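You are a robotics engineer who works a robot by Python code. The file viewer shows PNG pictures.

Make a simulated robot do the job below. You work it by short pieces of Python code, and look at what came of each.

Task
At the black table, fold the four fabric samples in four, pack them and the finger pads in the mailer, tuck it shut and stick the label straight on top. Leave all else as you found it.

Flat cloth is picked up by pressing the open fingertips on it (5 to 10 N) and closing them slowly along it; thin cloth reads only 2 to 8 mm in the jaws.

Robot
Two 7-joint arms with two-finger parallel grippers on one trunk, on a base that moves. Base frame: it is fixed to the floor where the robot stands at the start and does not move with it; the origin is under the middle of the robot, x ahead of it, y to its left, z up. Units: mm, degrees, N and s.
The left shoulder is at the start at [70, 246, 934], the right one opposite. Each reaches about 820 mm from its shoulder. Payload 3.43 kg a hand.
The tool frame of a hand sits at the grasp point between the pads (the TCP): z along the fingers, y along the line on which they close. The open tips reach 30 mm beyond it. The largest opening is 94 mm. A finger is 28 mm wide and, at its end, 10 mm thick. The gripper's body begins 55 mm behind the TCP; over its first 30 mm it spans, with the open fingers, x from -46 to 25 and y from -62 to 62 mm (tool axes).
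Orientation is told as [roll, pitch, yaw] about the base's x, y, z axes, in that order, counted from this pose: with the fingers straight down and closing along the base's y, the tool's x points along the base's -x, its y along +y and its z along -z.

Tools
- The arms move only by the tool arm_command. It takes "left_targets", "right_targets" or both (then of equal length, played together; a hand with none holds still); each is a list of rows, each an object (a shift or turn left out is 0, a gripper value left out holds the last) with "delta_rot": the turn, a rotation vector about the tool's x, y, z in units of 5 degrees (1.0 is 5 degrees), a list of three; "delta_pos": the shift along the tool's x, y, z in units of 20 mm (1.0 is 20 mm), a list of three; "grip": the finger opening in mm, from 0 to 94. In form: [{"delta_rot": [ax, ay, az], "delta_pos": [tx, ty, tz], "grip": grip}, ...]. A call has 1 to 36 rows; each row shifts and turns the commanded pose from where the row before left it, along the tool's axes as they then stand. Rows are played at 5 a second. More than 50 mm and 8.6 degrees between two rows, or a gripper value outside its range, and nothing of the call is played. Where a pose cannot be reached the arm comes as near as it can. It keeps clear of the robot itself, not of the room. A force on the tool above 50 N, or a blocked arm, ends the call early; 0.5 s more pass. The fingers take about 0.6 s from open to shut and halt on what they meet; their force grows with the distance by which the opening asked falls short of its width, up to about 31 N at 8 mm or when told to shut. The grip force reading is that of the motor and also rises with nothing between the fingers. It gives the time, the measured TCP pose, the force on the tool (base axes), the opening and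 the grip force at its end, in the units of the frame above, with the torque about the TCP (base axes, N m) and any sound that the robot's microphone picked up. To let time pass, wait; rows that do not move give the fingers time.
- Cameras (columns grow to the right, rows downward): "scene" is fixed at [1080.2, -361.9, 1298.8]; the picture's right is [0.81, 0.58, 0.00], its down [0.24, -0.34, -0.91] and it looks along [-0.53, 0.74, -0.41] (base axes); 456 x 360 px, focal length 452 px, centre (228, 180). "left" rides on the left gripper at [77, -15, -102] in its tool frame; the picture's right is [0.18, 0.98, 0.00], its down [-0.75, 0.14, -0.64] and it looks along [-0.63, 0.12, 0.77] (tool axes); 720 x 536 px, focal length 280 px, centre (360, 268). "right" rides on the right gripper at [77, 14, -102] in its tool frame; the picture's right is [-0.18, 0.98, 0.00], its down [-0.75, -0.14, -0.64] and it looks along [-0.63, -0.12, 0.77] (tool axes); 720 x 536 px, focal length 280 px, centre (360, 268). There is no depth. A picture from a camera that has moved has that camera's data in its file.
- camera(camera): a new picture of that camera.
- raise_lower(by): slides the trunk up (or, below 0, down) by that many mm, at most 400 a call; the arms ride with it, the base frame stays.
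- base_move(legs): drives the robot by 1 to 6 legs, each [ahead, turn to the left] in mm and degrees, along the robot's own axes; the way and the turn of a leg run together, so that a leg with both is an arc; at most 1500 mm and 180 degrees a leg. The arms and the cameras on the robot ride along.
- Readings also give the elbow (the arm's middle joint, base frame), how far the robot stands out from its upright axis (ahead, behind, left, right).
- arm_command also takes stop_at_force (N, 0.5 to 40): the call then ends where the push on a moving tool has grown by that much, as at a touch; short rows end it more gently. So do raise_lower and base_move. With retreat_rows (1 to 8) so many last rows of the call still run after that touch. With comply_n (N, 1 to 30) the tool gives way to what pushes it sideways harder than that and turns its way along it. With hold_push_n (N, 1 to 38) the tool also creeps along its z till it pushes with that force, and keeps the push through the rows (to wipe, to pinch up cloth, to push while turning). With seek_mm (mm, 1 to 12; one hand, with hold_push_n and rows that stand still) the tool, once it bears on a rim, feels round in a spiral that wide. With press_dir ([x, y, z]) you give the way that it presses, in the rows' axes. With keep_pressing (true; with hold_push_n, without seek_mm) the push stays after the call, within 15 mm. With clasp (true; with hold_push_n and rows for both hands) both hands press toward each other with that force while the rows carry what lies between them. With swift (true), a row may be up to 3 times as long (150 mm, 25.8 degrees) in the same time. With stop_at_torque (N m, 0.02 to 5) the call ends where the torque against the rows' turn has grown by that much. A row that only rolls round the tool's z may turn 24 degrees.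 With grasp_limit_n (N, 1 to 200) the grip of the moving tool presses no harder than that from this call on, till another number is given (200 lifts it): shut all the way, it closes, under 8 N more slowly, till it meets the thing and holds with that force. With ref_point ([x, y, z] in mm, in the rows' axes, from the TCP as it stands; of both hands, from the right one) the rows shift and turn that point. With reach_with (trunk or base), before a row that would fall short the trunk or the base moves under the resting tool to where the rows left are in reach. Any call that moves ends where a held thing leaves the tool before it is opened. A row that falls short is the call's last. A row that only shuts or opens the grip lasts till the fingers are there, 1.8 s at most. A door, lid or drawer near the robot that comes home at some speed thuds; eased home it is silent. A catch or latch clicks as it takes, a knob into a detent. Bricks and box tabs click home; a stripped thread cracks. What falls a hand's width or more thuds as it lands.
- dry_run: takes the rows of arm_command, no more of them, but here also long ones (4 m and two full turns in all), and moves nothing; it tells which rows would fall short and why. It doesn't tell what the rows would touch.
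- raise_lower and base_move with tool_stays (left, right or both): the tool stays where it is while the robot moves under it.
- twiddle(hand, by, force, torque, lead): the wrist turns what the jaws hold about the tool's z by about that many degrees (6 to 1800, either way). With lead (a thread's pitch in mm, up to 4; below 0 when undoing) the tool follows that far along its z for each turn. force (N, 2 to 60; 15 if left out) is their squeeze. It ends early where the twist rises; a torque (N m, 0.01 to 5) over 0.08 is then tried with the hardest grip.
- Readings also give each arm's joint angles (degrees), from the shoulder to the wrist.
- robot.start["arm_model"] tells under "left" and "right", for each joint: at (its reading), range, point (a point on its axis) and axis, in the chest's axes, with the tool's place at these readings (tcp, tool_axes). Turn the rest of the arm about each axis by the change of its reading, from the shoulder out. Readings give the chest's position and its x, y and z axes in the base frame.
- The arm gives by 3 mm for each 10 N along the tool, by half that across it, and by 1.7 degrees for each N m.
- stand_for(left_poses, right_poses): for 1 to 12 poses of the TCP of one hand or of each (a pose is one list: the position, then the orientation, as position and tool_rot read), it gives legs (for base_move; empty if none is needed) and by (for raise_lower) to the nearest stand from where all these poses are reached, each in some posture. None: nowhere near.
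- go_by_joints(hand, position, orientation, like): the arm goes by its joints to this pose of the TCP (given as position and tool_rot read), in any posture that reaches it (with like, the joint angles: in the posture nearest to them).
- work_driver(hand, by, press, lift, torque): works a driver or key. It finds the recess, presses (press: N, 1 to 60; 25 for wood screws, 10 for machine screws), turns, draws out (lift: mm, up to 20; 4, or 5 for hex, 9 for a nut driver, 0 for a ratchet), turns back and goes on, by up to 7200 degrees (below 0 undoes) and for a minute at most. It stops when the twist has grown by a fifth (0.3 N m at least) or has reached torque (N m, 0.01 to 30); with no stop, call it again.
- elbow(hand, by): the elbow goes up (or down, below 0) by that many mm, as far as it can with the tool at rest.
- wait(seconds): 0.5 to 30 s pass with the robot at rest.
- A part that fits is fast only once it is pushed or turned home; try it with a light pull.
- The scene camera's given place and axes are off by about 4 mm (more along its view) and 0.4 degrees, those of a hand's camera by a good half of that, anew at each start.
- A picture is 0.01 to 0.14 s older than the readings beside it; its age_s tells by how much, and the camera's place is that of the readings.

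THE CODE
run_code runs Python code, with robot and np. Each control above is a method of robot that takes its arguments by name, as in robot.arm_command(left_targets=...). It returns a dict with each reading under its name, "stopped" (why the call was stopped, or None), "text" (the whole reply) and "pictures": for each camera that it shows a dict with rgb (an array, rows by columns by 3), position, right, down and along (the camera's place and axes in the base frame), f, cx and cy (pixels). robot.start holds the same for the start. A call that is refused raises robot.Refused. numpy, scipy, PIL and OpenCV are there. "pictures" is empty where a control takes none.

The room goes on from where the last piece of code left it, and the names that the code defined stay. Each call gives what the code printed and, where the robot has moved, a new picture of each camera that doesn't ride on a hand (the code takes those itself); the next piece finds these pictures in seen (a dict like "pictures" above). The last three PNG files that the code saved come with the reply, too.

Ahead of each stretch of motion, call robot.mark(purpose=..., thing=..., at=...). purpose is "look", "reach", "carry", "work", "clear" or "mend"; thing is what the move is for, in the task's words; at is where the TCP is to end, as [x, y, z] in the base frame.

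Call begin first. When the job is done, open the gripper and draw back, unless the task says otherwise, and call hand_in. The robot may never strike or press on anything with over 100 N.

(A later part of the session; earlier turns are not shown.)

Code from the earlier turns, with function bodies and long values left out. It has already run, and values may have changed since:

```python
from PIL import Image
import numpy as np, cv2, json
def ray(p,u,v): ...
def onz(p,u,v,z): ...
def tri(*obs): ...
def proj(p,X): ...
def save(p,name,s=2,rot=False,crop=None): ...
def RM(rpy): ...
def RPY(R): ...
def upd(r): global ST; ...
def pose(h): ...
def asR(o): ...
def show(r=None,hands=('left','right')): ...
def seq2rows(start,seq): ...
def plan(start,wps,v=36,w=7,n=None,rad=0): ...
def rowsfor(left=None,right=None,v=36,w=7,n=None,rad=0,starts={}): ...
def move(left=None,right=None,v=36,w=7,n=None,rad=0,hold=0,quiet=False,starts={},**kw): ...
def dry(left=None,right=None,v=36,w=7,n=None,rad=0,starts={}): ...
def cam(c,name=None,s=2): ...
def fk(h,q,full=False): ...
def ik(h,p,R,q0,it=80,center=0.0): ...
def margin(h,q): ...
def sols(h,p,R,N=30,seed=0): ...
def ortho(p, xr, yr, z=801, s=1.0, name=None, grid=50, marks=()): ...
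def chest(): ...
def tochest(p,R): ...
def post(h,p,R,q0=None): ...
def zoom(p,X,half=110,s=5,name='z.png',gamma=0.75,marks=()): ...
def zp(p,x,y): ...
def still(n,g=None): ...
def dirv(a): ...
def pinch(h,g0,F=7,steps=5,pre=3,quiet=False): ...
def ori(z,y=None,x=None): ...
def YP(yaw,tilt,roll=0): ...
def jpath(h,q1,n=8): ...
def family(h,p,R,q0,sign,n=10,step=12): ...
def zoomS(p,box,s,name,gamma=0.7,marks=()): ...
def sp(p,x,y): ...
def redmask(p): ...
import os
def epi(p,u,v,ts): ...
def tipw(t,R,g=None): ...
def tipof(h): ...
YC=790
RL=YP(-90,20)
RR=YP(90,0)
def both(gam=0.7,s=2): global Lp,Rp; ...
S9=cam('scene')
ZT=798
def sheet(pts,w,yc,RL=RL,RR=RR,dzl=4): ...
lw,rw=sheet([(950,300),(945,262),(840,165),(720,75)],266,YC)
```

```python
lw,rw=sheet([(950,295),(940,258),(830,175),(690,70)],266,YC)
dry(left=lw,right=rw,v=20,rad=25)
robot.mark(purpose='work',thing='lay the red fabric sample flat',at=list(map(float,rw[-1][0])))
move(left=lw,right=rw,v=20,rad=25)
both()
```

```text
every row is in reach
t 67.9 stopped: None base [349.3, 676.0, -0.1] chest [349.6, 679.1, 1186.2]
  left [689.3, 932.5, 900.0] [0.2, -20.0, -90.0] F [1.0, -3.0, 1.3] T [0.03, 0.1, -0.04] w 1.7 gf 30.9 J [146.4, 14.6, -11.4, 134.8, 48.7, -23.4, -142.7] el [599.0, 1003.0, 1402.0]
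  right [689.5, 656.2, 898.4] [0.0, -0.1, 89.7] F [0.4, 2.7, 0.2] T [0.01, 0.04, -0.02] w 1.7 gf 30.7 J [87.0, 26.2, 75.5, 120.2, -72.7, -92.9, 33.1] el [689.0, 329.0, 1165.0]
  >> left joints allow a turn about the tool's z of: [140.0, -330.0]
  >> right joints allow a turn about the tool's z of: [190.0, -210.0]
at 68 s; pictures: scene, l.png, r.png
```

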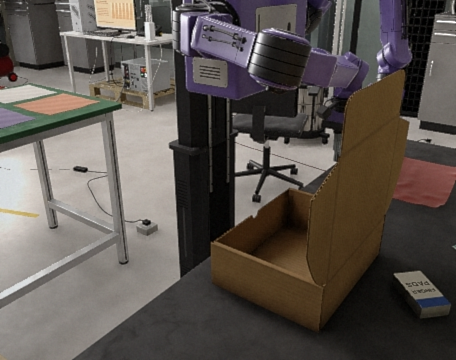

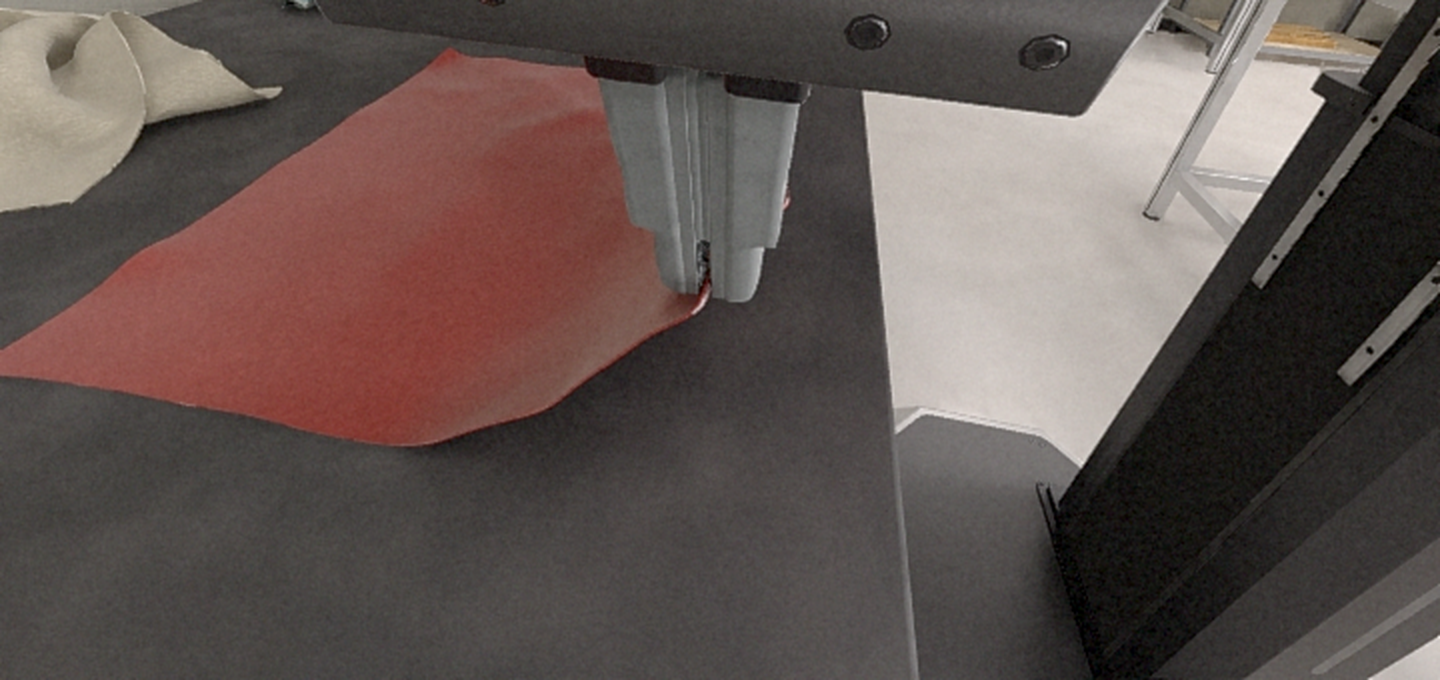

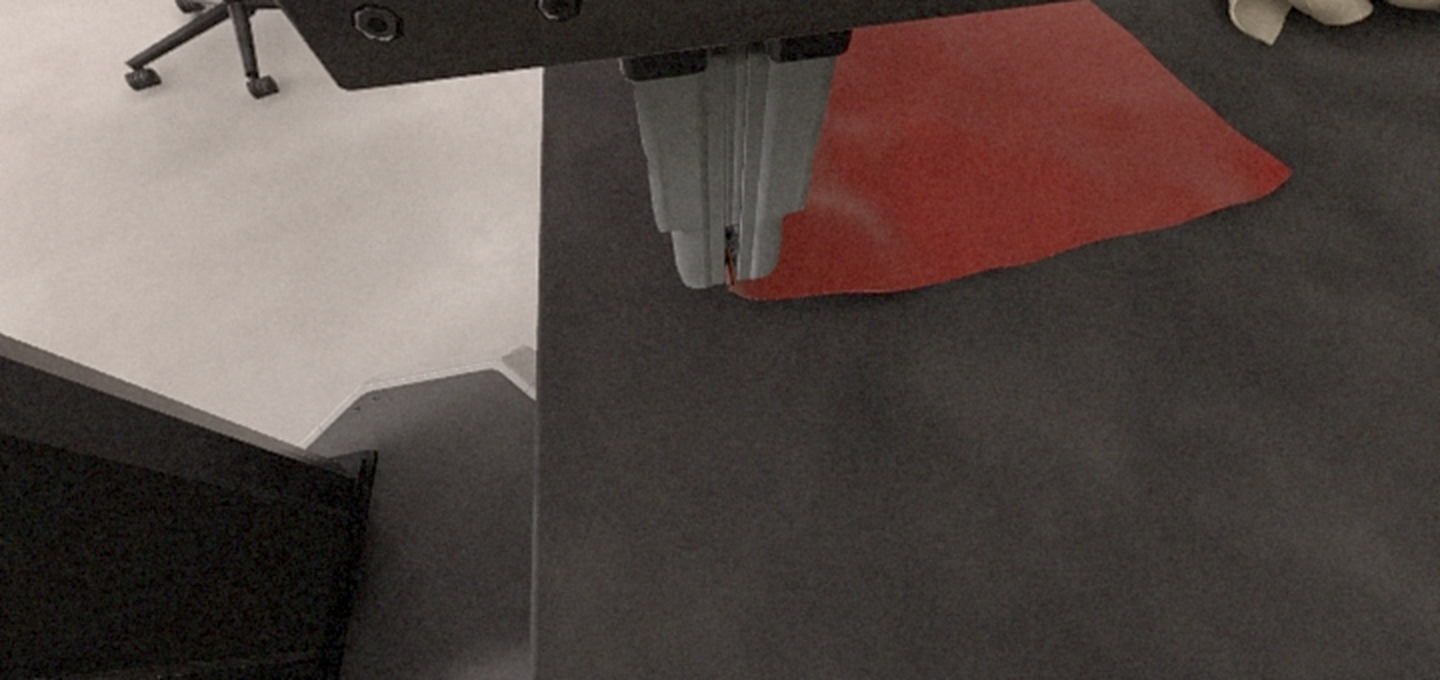

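```python
S9=cam('scene')
print('FR',onz(*zp(Rp,1291,174),800),onz(*zp(Lp,449,49),800),tri(zp(Rp,1291,174),zp(Lp,449,49)))
print('left edge',onz(*zp(Lp,0,375),800),onz(*zp(Lp,180,404),800),onz(*zp(Lp,340,436),800),'far edge',onz(*zp(Lp,0,349),800),onz(*zp(Lp,200,220),800),onz(*zp(Lp,330,130),800))
print('right edge',onz(*zp(Rp,1200,213),800),onz(*zp(Rp,1050,253),800),onz(*zp(Rp,920,287),800))
a=ortho(Lp,(620,1020),(580,1000),800,2,'o1.png');b=ortho(Rp,(620,1020),(580,1000),800,2,'o2.png')
```

```text
FR [953.9 678.7 800. ] [947.8 663.7 800. ] (array([941.2, 674.5, 806.5]), [2.1, 2.1])
left edge [915.8 961.3 800. ] [852.2 958.  800. ] [797.1 956.9 800. ] far edge [927.8 953.5 800. ] [929.9 881.7 800. ] [937.4 797.2 800. ]
right edge [898.8 668.2 800. ] [825.7 662.9 800. ] [768.5 658.9 800. ]
at 68 s; pictures: o1.png, o2.png
```

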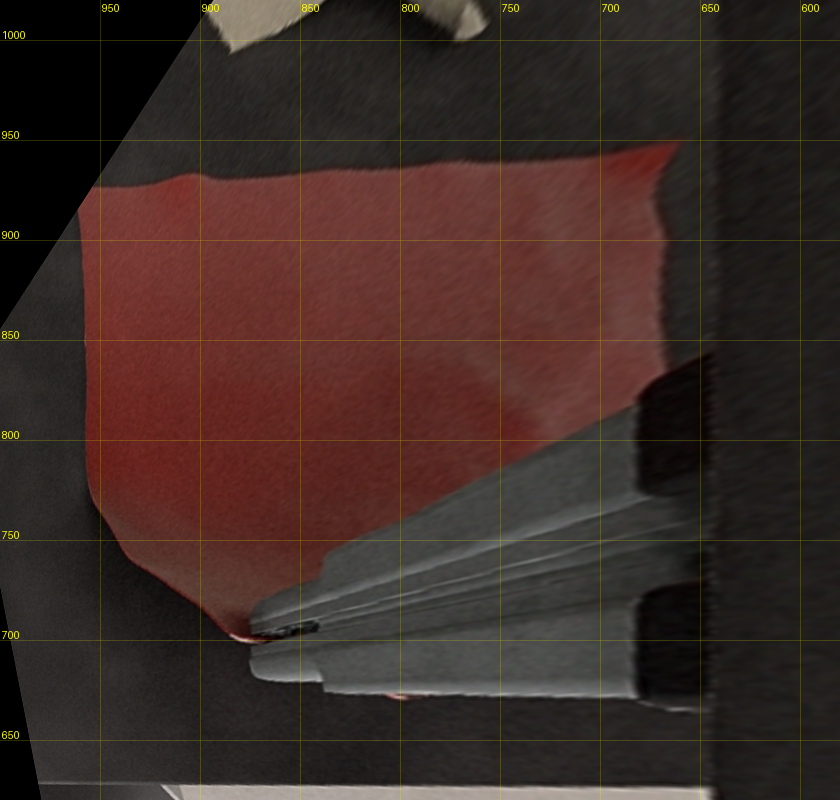

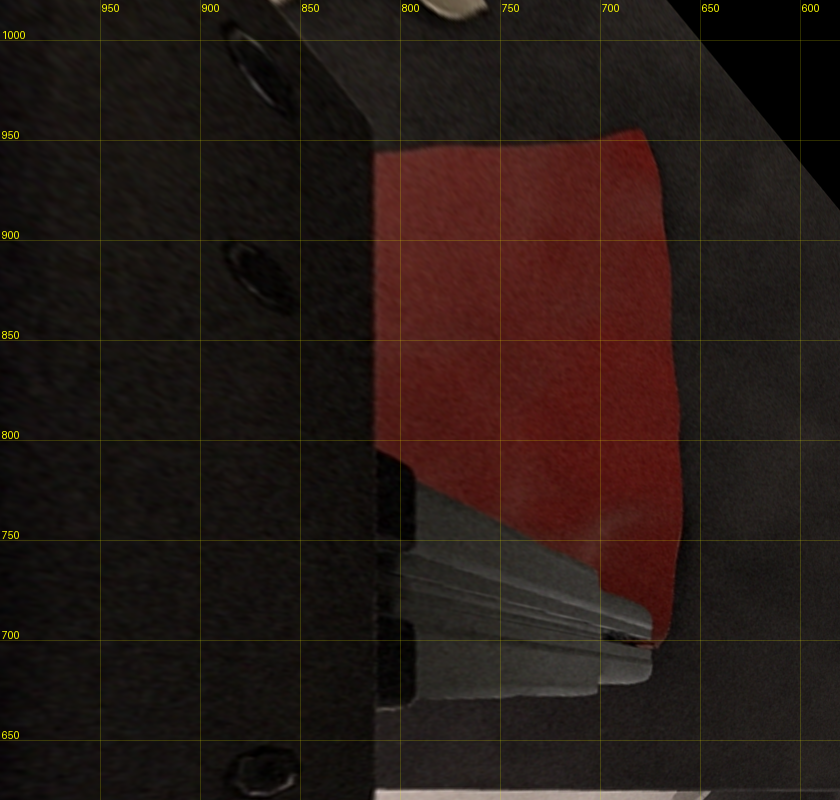

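```python
lw=[tipw([735,935,ZT+104],RL),tipw([795,944,ZT+110],RL),tipw([868,950,ZT+72],RL)]
rw=[tipw([742,671,ZT+100],RR),tipw([808,680,ZT+106],RR),tipw([884,686,ZT+68],RR)]
robot.mark(purpose='work',thing='fold the red fabric sample in half',at=[925,687,836])
move(left=lw,right=rw,v=20,rad=25)
both()
a=ortho(Lp,(720,1020),(600,1020),800,2,'o1.png');b=ortho(Rp,(720,1020),(600,1020),800,2,'o2.png')
def stack(names,out,horiz=True):
    ims=[Image.open(n).copy() for n in names]
    W=sum(i.width for i in ims) if horiz else max(i.width for i in ims);H=max(i.height for i in ims) if horiz else sum(i.height for i in ims)
    I=Image.new('RGB',(W,H));o=0
    for i in ims:
        I.paste(i,(o,0) if horiz else (0,o));o+=i.width if horiz else i.height
    for n in names: os.remove(n)
    I.save(out)
stack(['o1.png','o2.png'],'o.png')
```

```text
t 70.6 stopped: None base [349.3, 676.0, -0.1] chest [350.5, 679.7, 1185.0]
  left [868.9, 961.2, 896.6] [-0.2, -20.1, -89.9] F [0.9, -2.2, 0.9] T [0.05, 0.07, -0.03] w 1.7 gf 30.6 J [127.6, 7.6, -10.2, 93.5, 47.9, -51.1, -115.8] el [665.0, 967.0, 1337.0]
  right [884.6, 687.3, 895.4] [0.2, 0.4, 90.2] F [-0.1, 1.7, -0.4] T [0.01, -0.02, -0.02] w 1.7 gf 31.4 J [82.6, 10.0, 83.5, 71.9, -65.3, -96.9, 1.7] el [705.0, 410.0, 1144.0]
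  >> left joints allow a turn about the tool's z of: [120.0, -290.0]
  >> right joints allow a turn about the tool's z of: [210.0, -180.0]
at 71 s; pictures: scene, l.png, r.png, o.png
```

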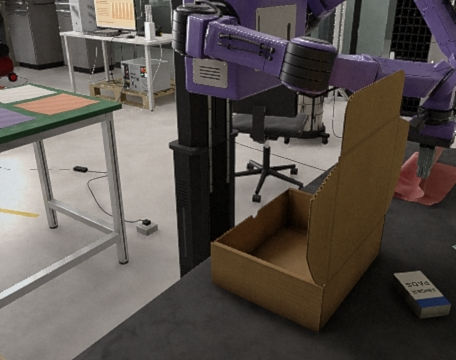

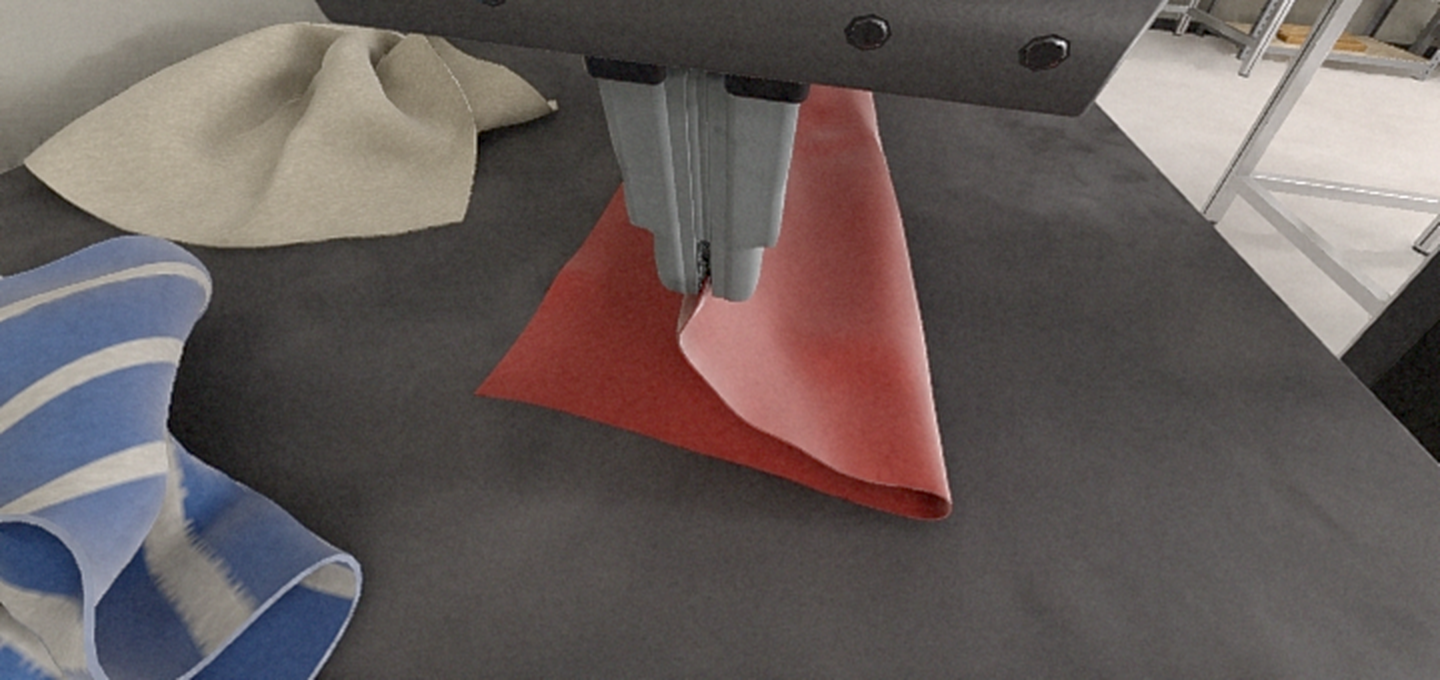

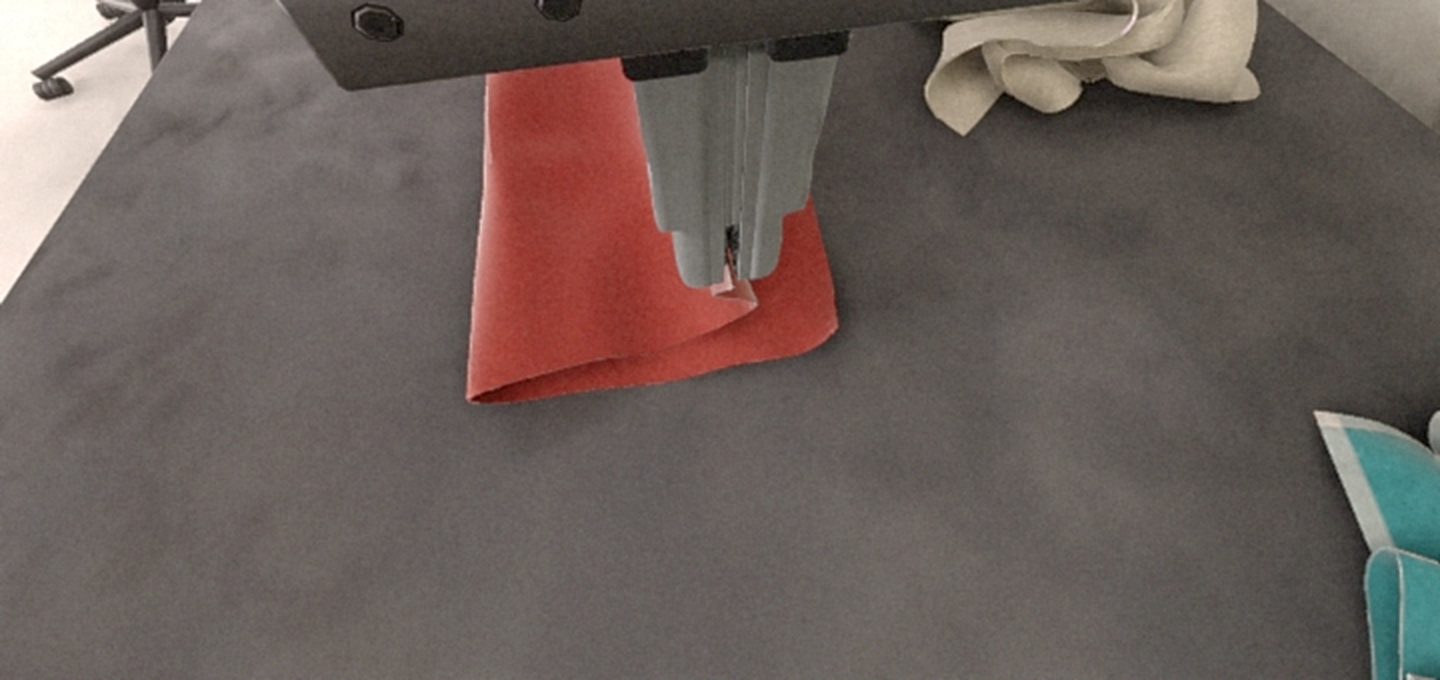

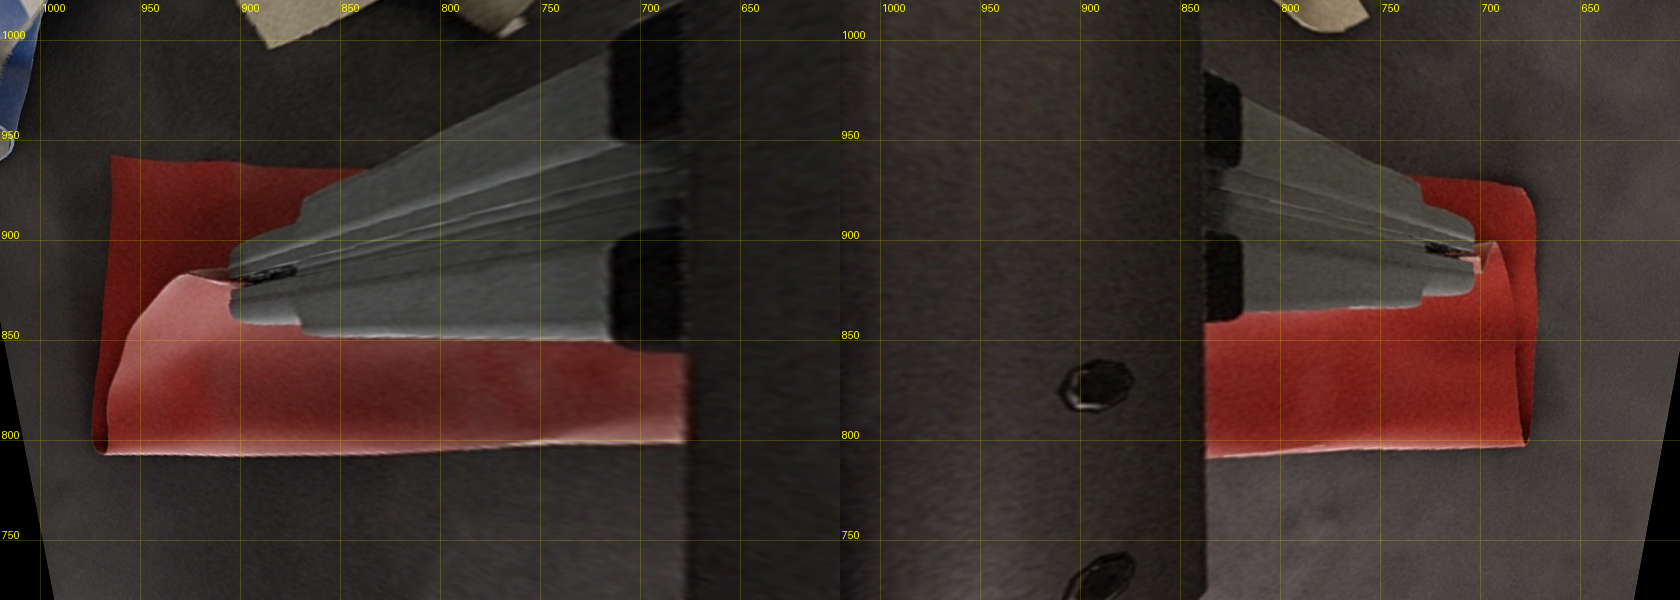

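```python
lw=[tipw([908,953,ZT+42],RL),tipw([926,954,ZT+14],RL)]
rw=[tipw([903,688,ZT+38],RR),tipw([911,690,ZT+10],RR)]
robot.mark(purpose='work',thing='fold the red fabric sample in half',at=[911,690,838])
move(left=lw,right=rw,v=16,rad=15)
both()
```

```text
t 73.0 stopped: None base [349.3, 676.0, -0.1] chest [349.2, 679.3, 1183.6]
  left [925.8, 964.3, 841.2] [-0.1, -20.1, -90.0] F [0.6, -2.7, 1.2] T [0.03, 0.07, -0.02] w 1.7 gf 30.8 J [111.0, 7.9, -8.3, 71.5, 48.9, -56.7, -109.9] el [699.0, 968.0, 1259.0]
  right [910.7, 689.7, 839.2] [-0.2, 0.1, 90.0] F [0.0, 1.9, 2.5] T [-0.01, -0.02, -0.02] w 1.7 gf 30.8 J [77.4, 3.6, 81.5, 57.3, -69.5, -89.9, -8.4] el [701.0, 442.0, 1116.0]
  >> left joints allow a turn about the tool's z of: [110.0, -290.0]
  >> right joints allow a turn about the tool's z of: [210.0, -160.0]
at 73 s; pictures: scene, l.png, r.png
```

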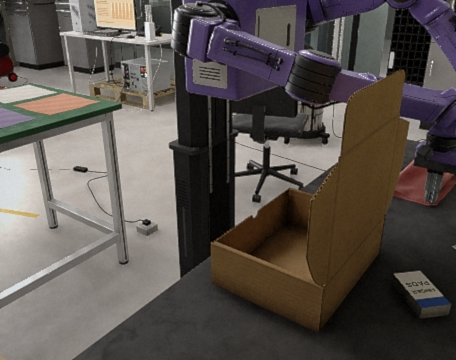

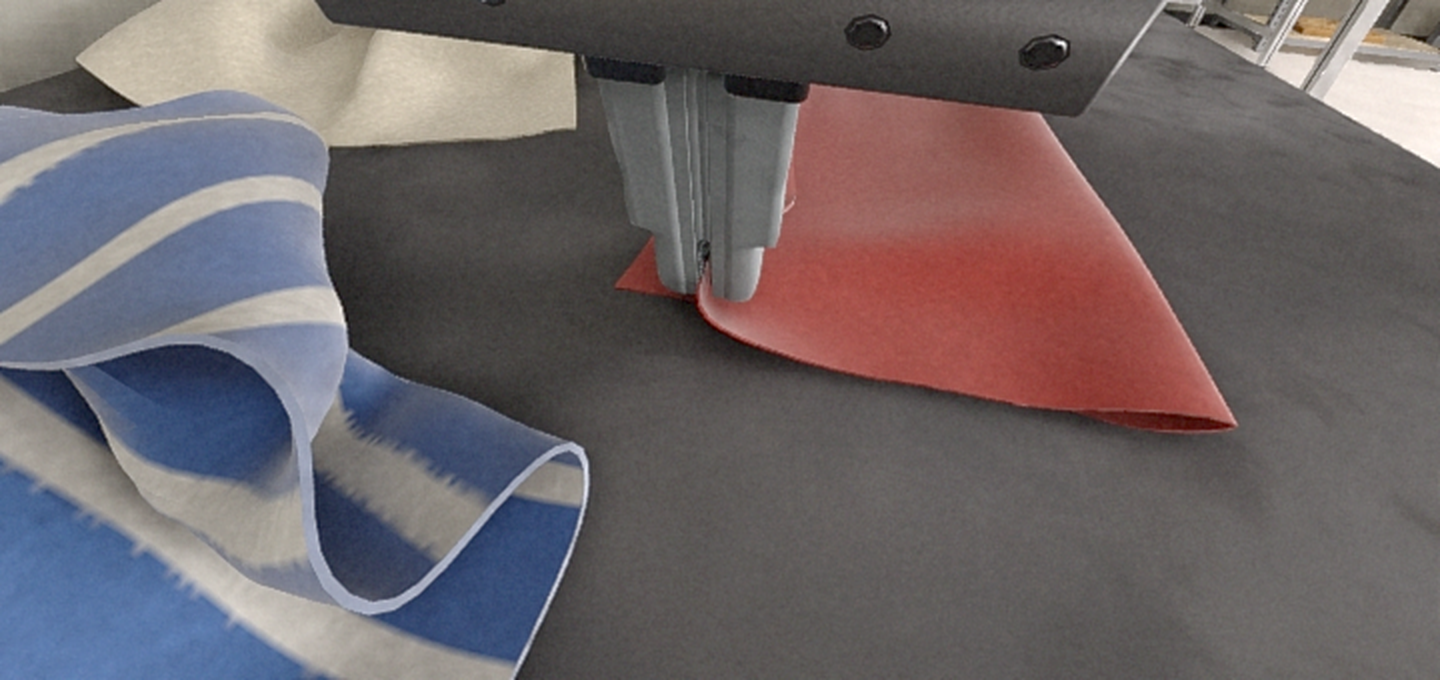

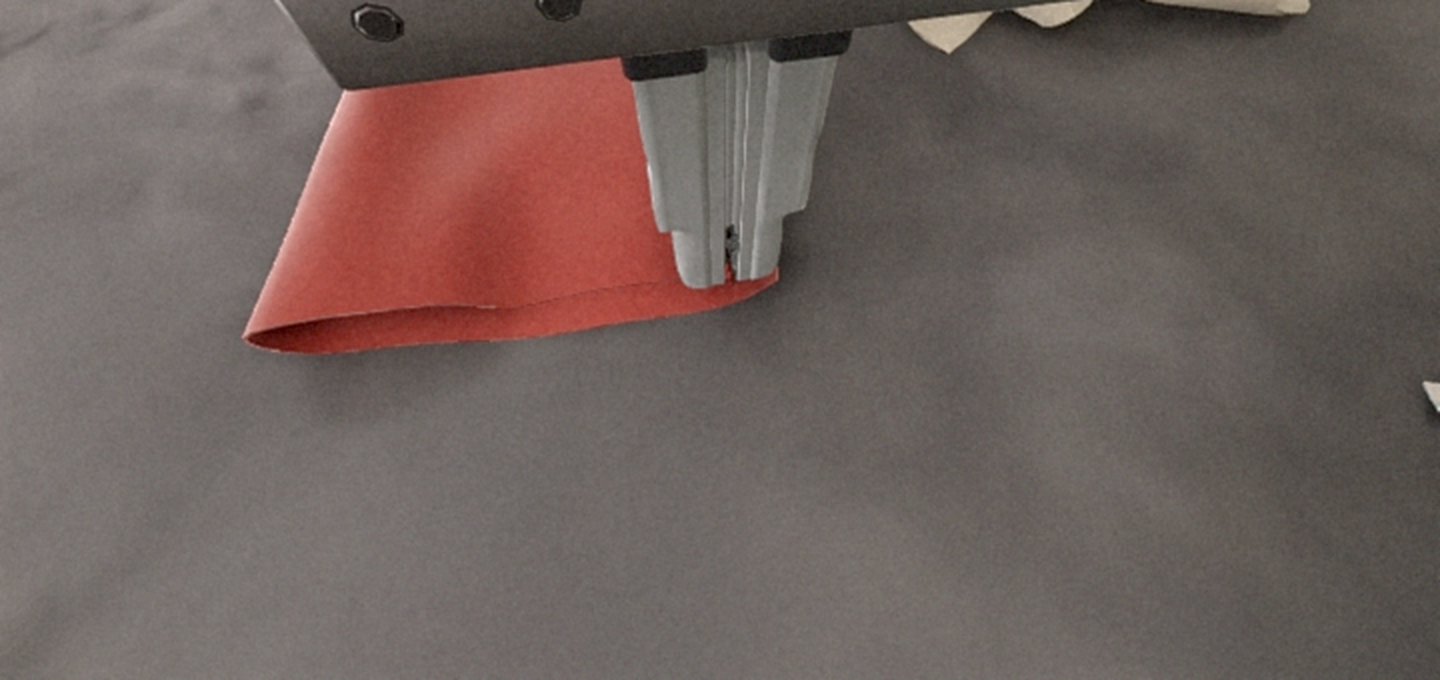

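```python
robot.mark(purpose='clear',thing='red fabric sample',at=[850,670,930])
pl,Rl=pose('left');pr,Rr=pose('right')
a=[(pl+[1,0,2],Rl,26),(pl+[4,2,14],Rl,30)]+plan((pl+[4,2,14],Rl),[(pl+[4,8,50],Rl),([870,985,1010],YP(-90,15))],n=11,rad=20)
b=[(pr+[1,0,2],Rr,26),(pr+[4,0,14],Rr,30)]+plan((pr+[4,0,14],Rr),[(pr+[4,0,50],YP(85,0)),([855,680,935],YP(5,0),44)],n=11,w=8,rad=20)
def play(left=None,right=None,quiet=False,check=True,**kw):
    a={h+'_targets':seq2rows(pose(h),s) for h,s in(('left',left),('right',right)) if s is not None}
    if check:
        t=robot.dry_run(**{k:x[:36] for k,x in a.items()})['text']
        if 'every row is in reach' not in t: print(t);raise Exception('dry')
    N=len(next(iter(a.values())))
    for i in range(0,N,36):
        r=upd(robot.arm_command(**{k:x[i:i+36] for k,x in a.items()},**kw))
        if r['stopped']: break
    if not quiet: show(r,[k.split('_')[0] for k in a])
    return r
print(max(np.linalg.norm(r['delta_rot'])*5 for r in seq2rows(pose('right'),b)))
b=b[:2]+plan((pr+[4,0,14],Rr),[(pr+[4,0,45],YP(88,0)),([855,680,935],YP(5,0),44)],n=13,w=8,rad=20)
a=a[:2]+plan((pl+[4,2,14],Rl),[(pl+[4,8,50],Rl),([870,985,1010],YP(-90,15))],n=13,rad=20)
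play(a,b)
both()
ortho(Lp,(740,1000),(620,1020),802,2,'o1.png');ortho(Rp,(740,1000),(620,1020),802,2,'o2.png');stack(['o1.png','o2.png'],'o.png')
```

```text
8.000000000000009
t 77.0 stopped: None base [349.3, 676.0, -0.1] chest [349.9, 679.4, 1184.2]
  left [869.8, 984.3, 1010.4] [0.0, -14.8, -90.0] F [0.5, -0.2, 0.7] T [0.06, 0.04, 0.0] w 29.6 gf 0.1 J [142.8, 1.5, -16.3, 96.4, 45.9, -63.9, -104.9] el [618.0, 940.0, 1397.0]
  right [855.6, 679.5, 933.5] [-0.1, 0.2, 4.9] F [0.2, 0.3, -0.2] T [-0.04, 0.03, 0.0] w 43.9 gf 0.0 J [96.5, 13.4, 72.2, 83.4, -55.2, -89.1, 88.9] el [705.0, 392.0, 1208.0]
  >> left joints allow a turn about the tool's z of: [130.0, -270.0]
  >> right joints allow a turn about the tool's z of: [120.0, -280.0]
at 77 s; pictures: scene, l.png, r.png, o.png
```

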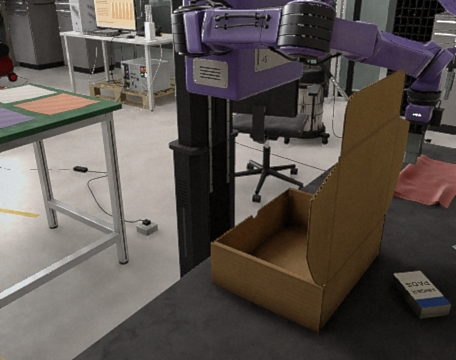

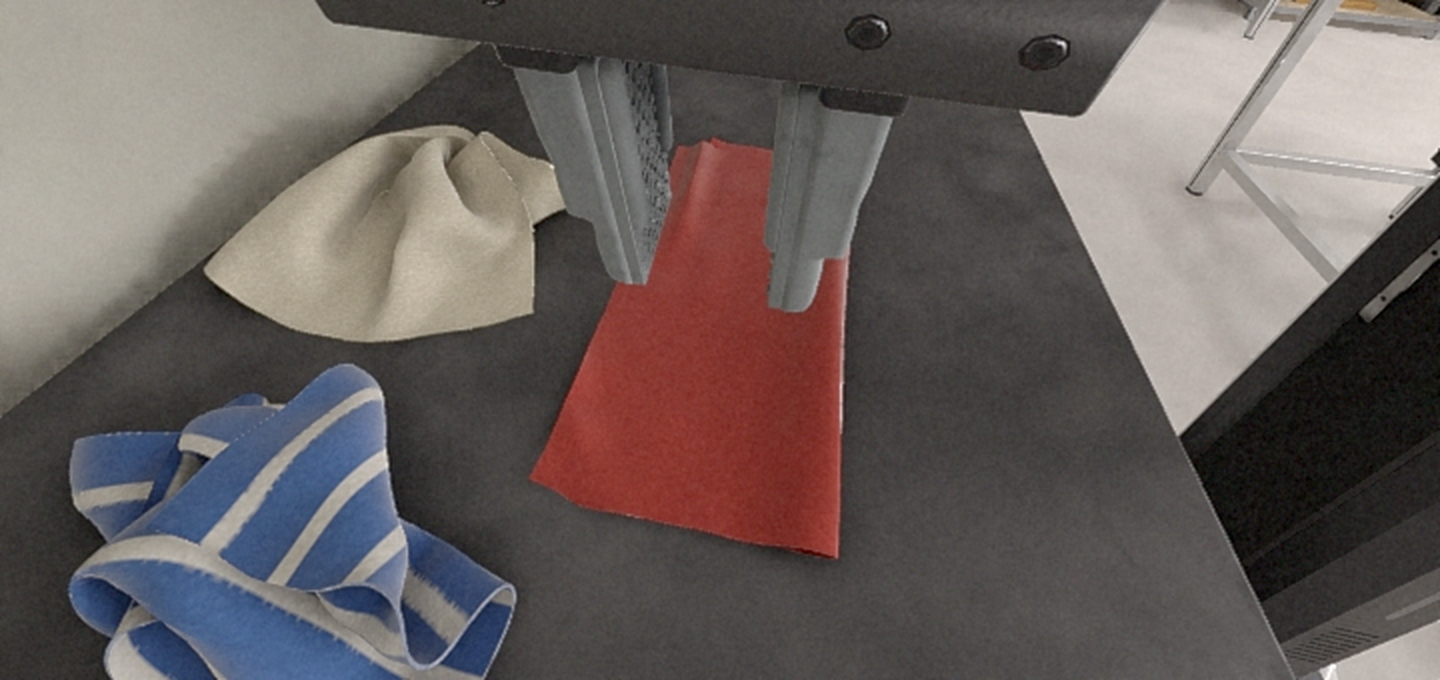

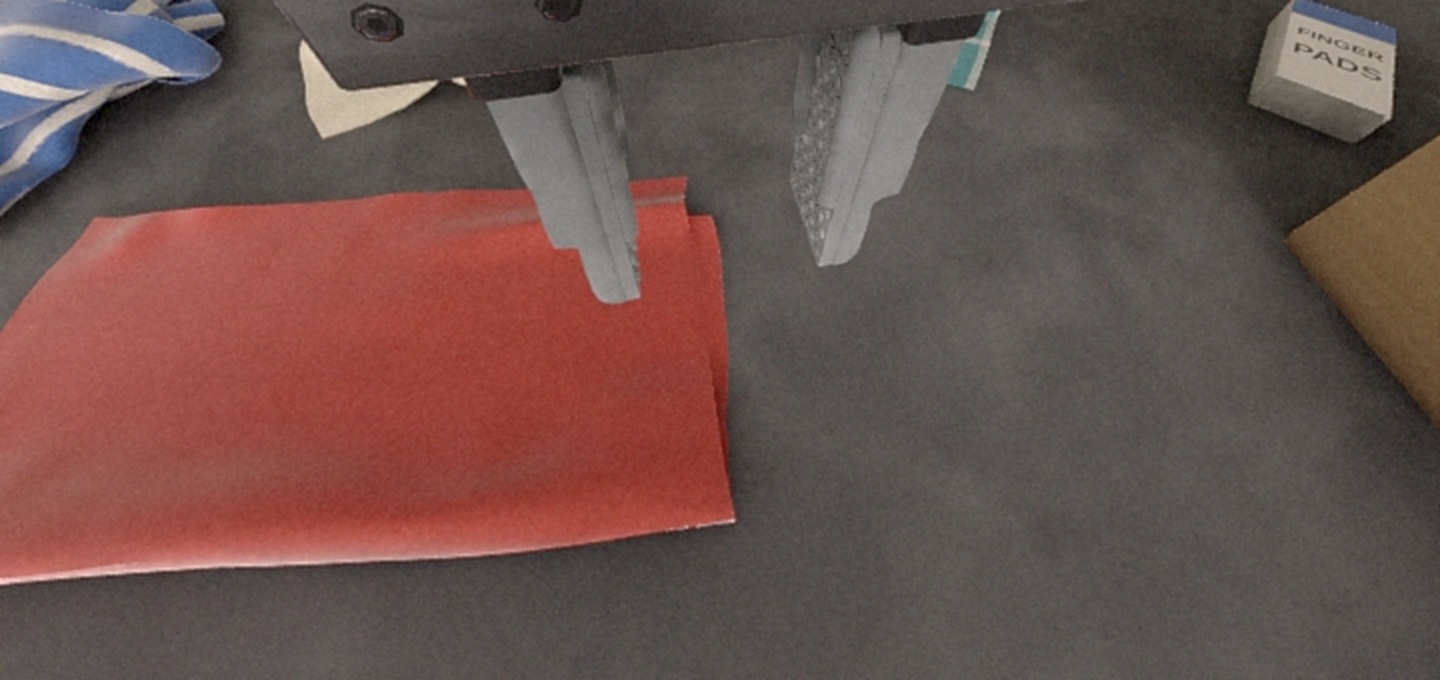

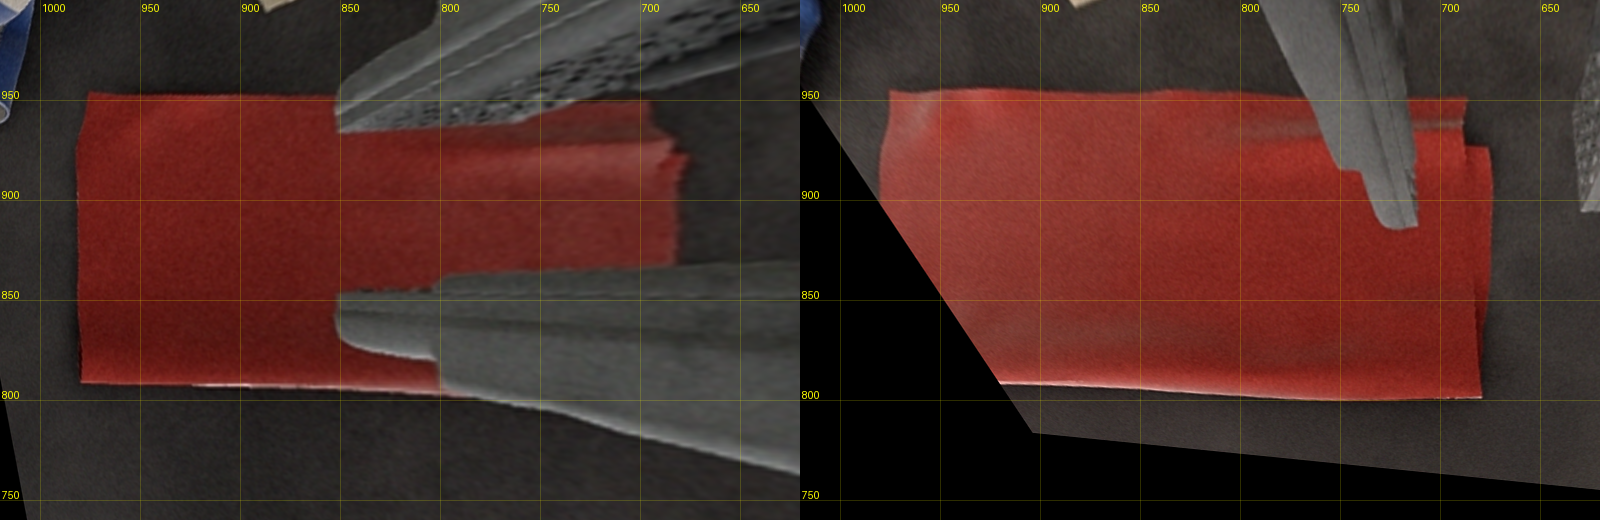

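```python
robot.mark(purpose='reach',thing='short end of the folded red fabric sample',at=[868,691,831])
move(right=[([868,691,870],YP(0,0),44),([868,691,836],YP(0,0),44)],v=18,rad=15)
r=upd(robot.arm_command(right_targets=still(3),hold_push_n=7));show(r,['right'])
Rp=cam('right');zoom(Rp,[868,691,800],100,6,'z1.png',0.8)
```

```text
t 78.7 stopped: None base [349.3, 676.0, -0.1] chest [349.7, 679.4, 1184.1]
  right [868.0, 691.6, 835.9] [0.2, -0.1, 0.3] F [0.2, 0.1, 0.0] T [-0.02, 0.02, 0.02] w 43.9 gf 0.0 J [85.5, 7.0, 68.7, 71.4, -64.5, -80.0, 86.9] el [707.0, 423.0, 1151.0]
  >> right joints allow a turn about the tool's z of: [120.0, -260.0]
t 79.7 stopped: None base [349.3, 676.0, -0.1] chest [348.4, 679.1, 1184.2]
  right [868.4, 691.5, 832.0] [0.4, -0.3, 0.3] F [0.1, -1.2, 5.5] T [0.18, 0.06, 0.02] w 43.5 gf 0.0 J [85.1, 6.7, 68.4, 70.8, -64.8, -79.2, 86.3] el [707.0, 425.0, 1149.0]
  >> right joints allow a turn about the tool's z of: [120.0, -260.0]
at 80 s; pictures: scene, z1.png
```

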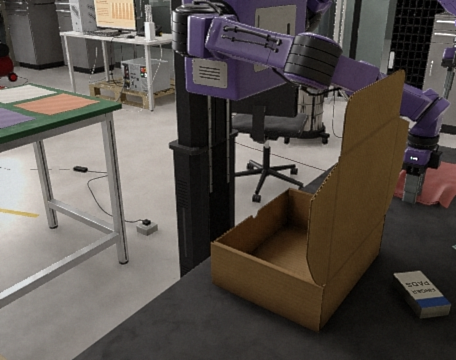

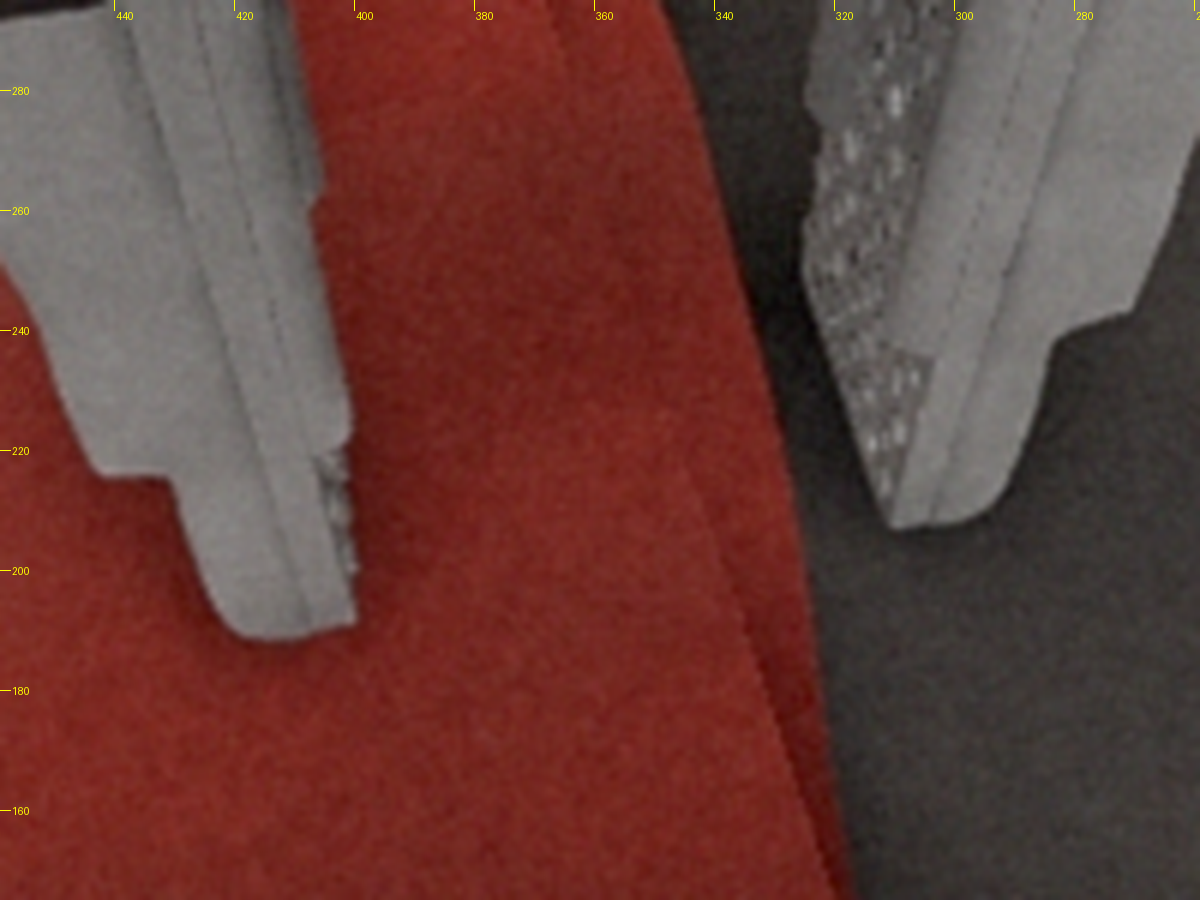

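```python
robot.mark(purpose='work',thing='pinch both layers of the red fabric sample',at=[868,691,831])
rows=[dict(delta_rot=[-0.6,0,0]),dict(delta_pos=[0,0,0])]+[dict(delta_pos=[0,0,0],grip=float(g)) for g in (37,30,23,16,8,0)]+still(1)
r=upd(robot.arm_command(right_targets=rows,hold_push_n=7));show(r,['right'])
Rp=cam('right');zoom(Rp,[868,691,800],130,5,'z1.png',0.8)
Lp=cam('left');zoom(Lp,[868,750,800],100,6,'z2.png',0.8)
```

```text
t 86.9 stopped: None base [349.3, 676.0, -0.1] chest [348.5, 679.2, 1184.2]
  right [868.0, 692.2, 832.4] [3.4, -0.3, 0.2] F [-0.6, -1.0, 7.7] T [0.01, 0.02, 0.0] w 2.7 gf 5.1 J [85.1, 8.6, 68.6, 72.6, -65.4, -75.8, 84.8] el [706.0, 415.0, 1149.0]
  >> right joints allow a turn about the tool's z of: [120.0, -260.0]
at 87 s; pictures: scene, z1.png, z2.png
```

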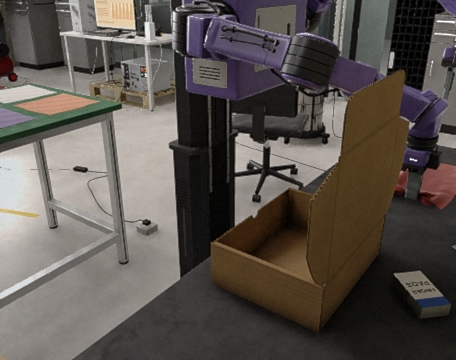

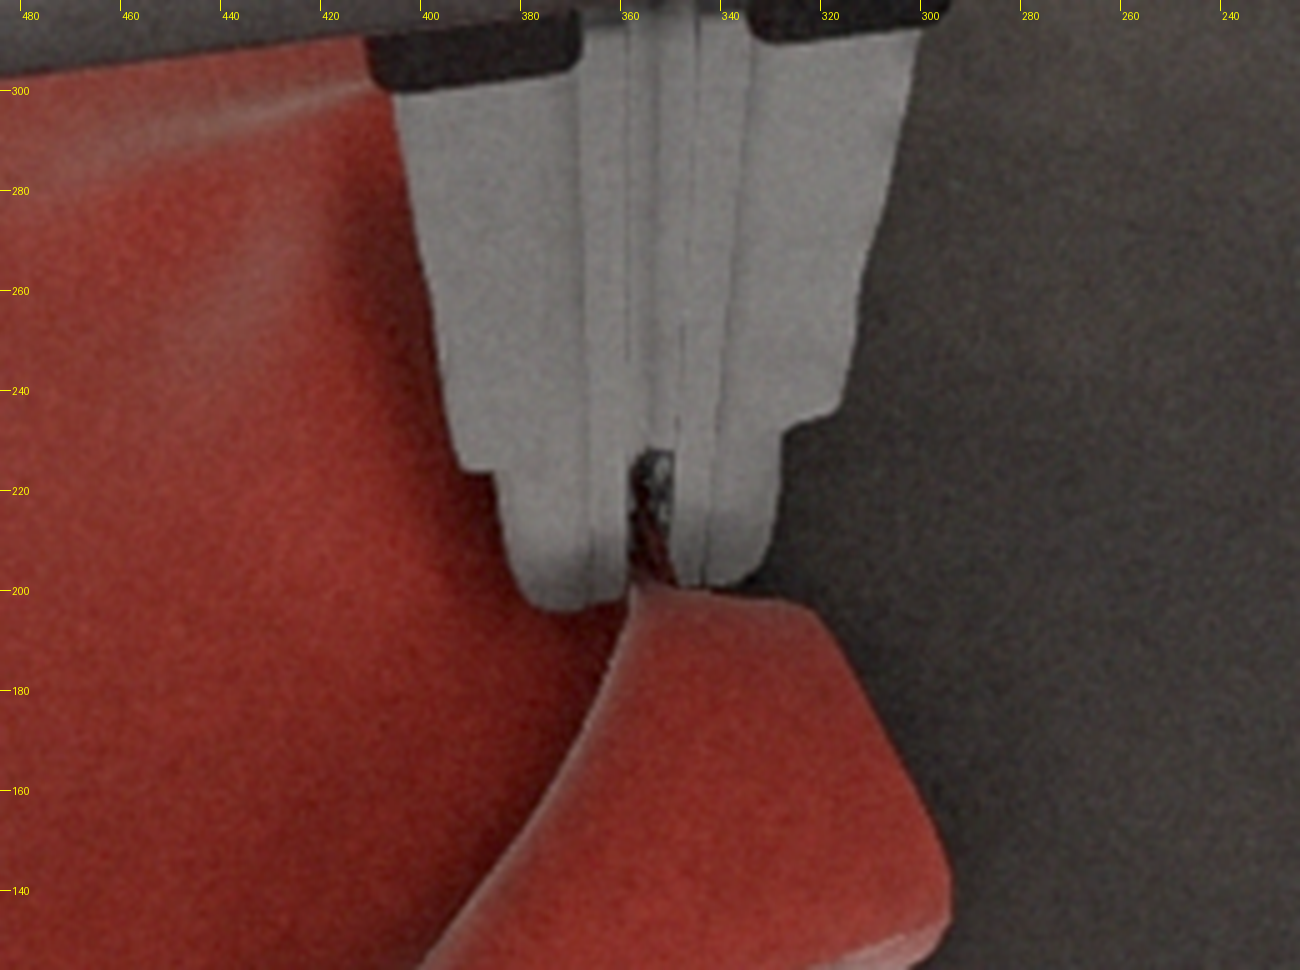

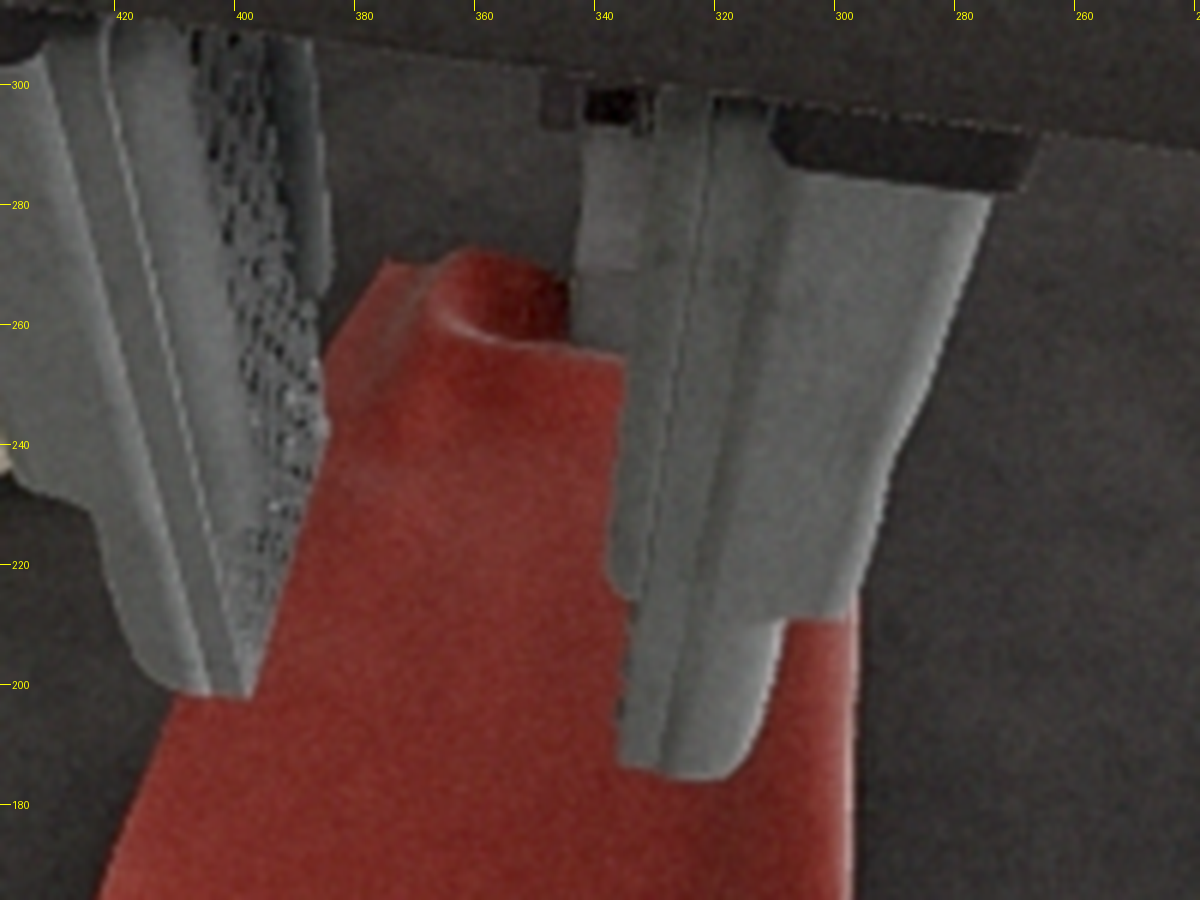

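```python
robot.mark(purpose='work',thing='fold the red fabric sample in four',at=[868,950,845])
r=upd(robot.arm_command(right_targets=still(1,0)));show(r,['right'])
move(right=[([868,712,885],YP(0,0))],v=18)
Rp=cam('right');save(Rp,'r.png',2,True)
S9=cam('scene');zoomS(S9,(376,120,456,230),9,'z2.png')
```

```text
t 87.2 stopped: None base [349.3, 676.0, -0.1] chest [348.4, 679.2, 1184.2]
  right [868.0, 692.2, 832.3] [3.4, -0.3, 0.2] F [-0.9, -1.5, 8.8] T [0.05, 0.02, 0.01] w 2.7 gf 4.6 J [85.1, 8.5, 68.6, 72.5, -65.3, -75.9, 84.8] el [706.0, 415.0, 1149.0]
  >> right joints allow a turn about the tool's z of: [120.0, -260.0]
t 88.5 stopped: None base [349.3, 676.0, -0.1] chest [349.3, 679.4, 1183.0]
  right [868.1, 711.3, 881.4] [0.0, 0.2, 0.2] F [0.1, 0.2, -0.8] T [-0.02, 0.0, 0.0] w 2.7 gf 4.8 J [90.6, 4.7, 69.8, 71.6, -58.1, -84.5, 89.4] el [709.0, 435.0, 1176.0]
  >> right joints allow a turn about the tool's z of: [110.0, -270.0]
at 89 s; pictures: scene, r.png, z2.png
```

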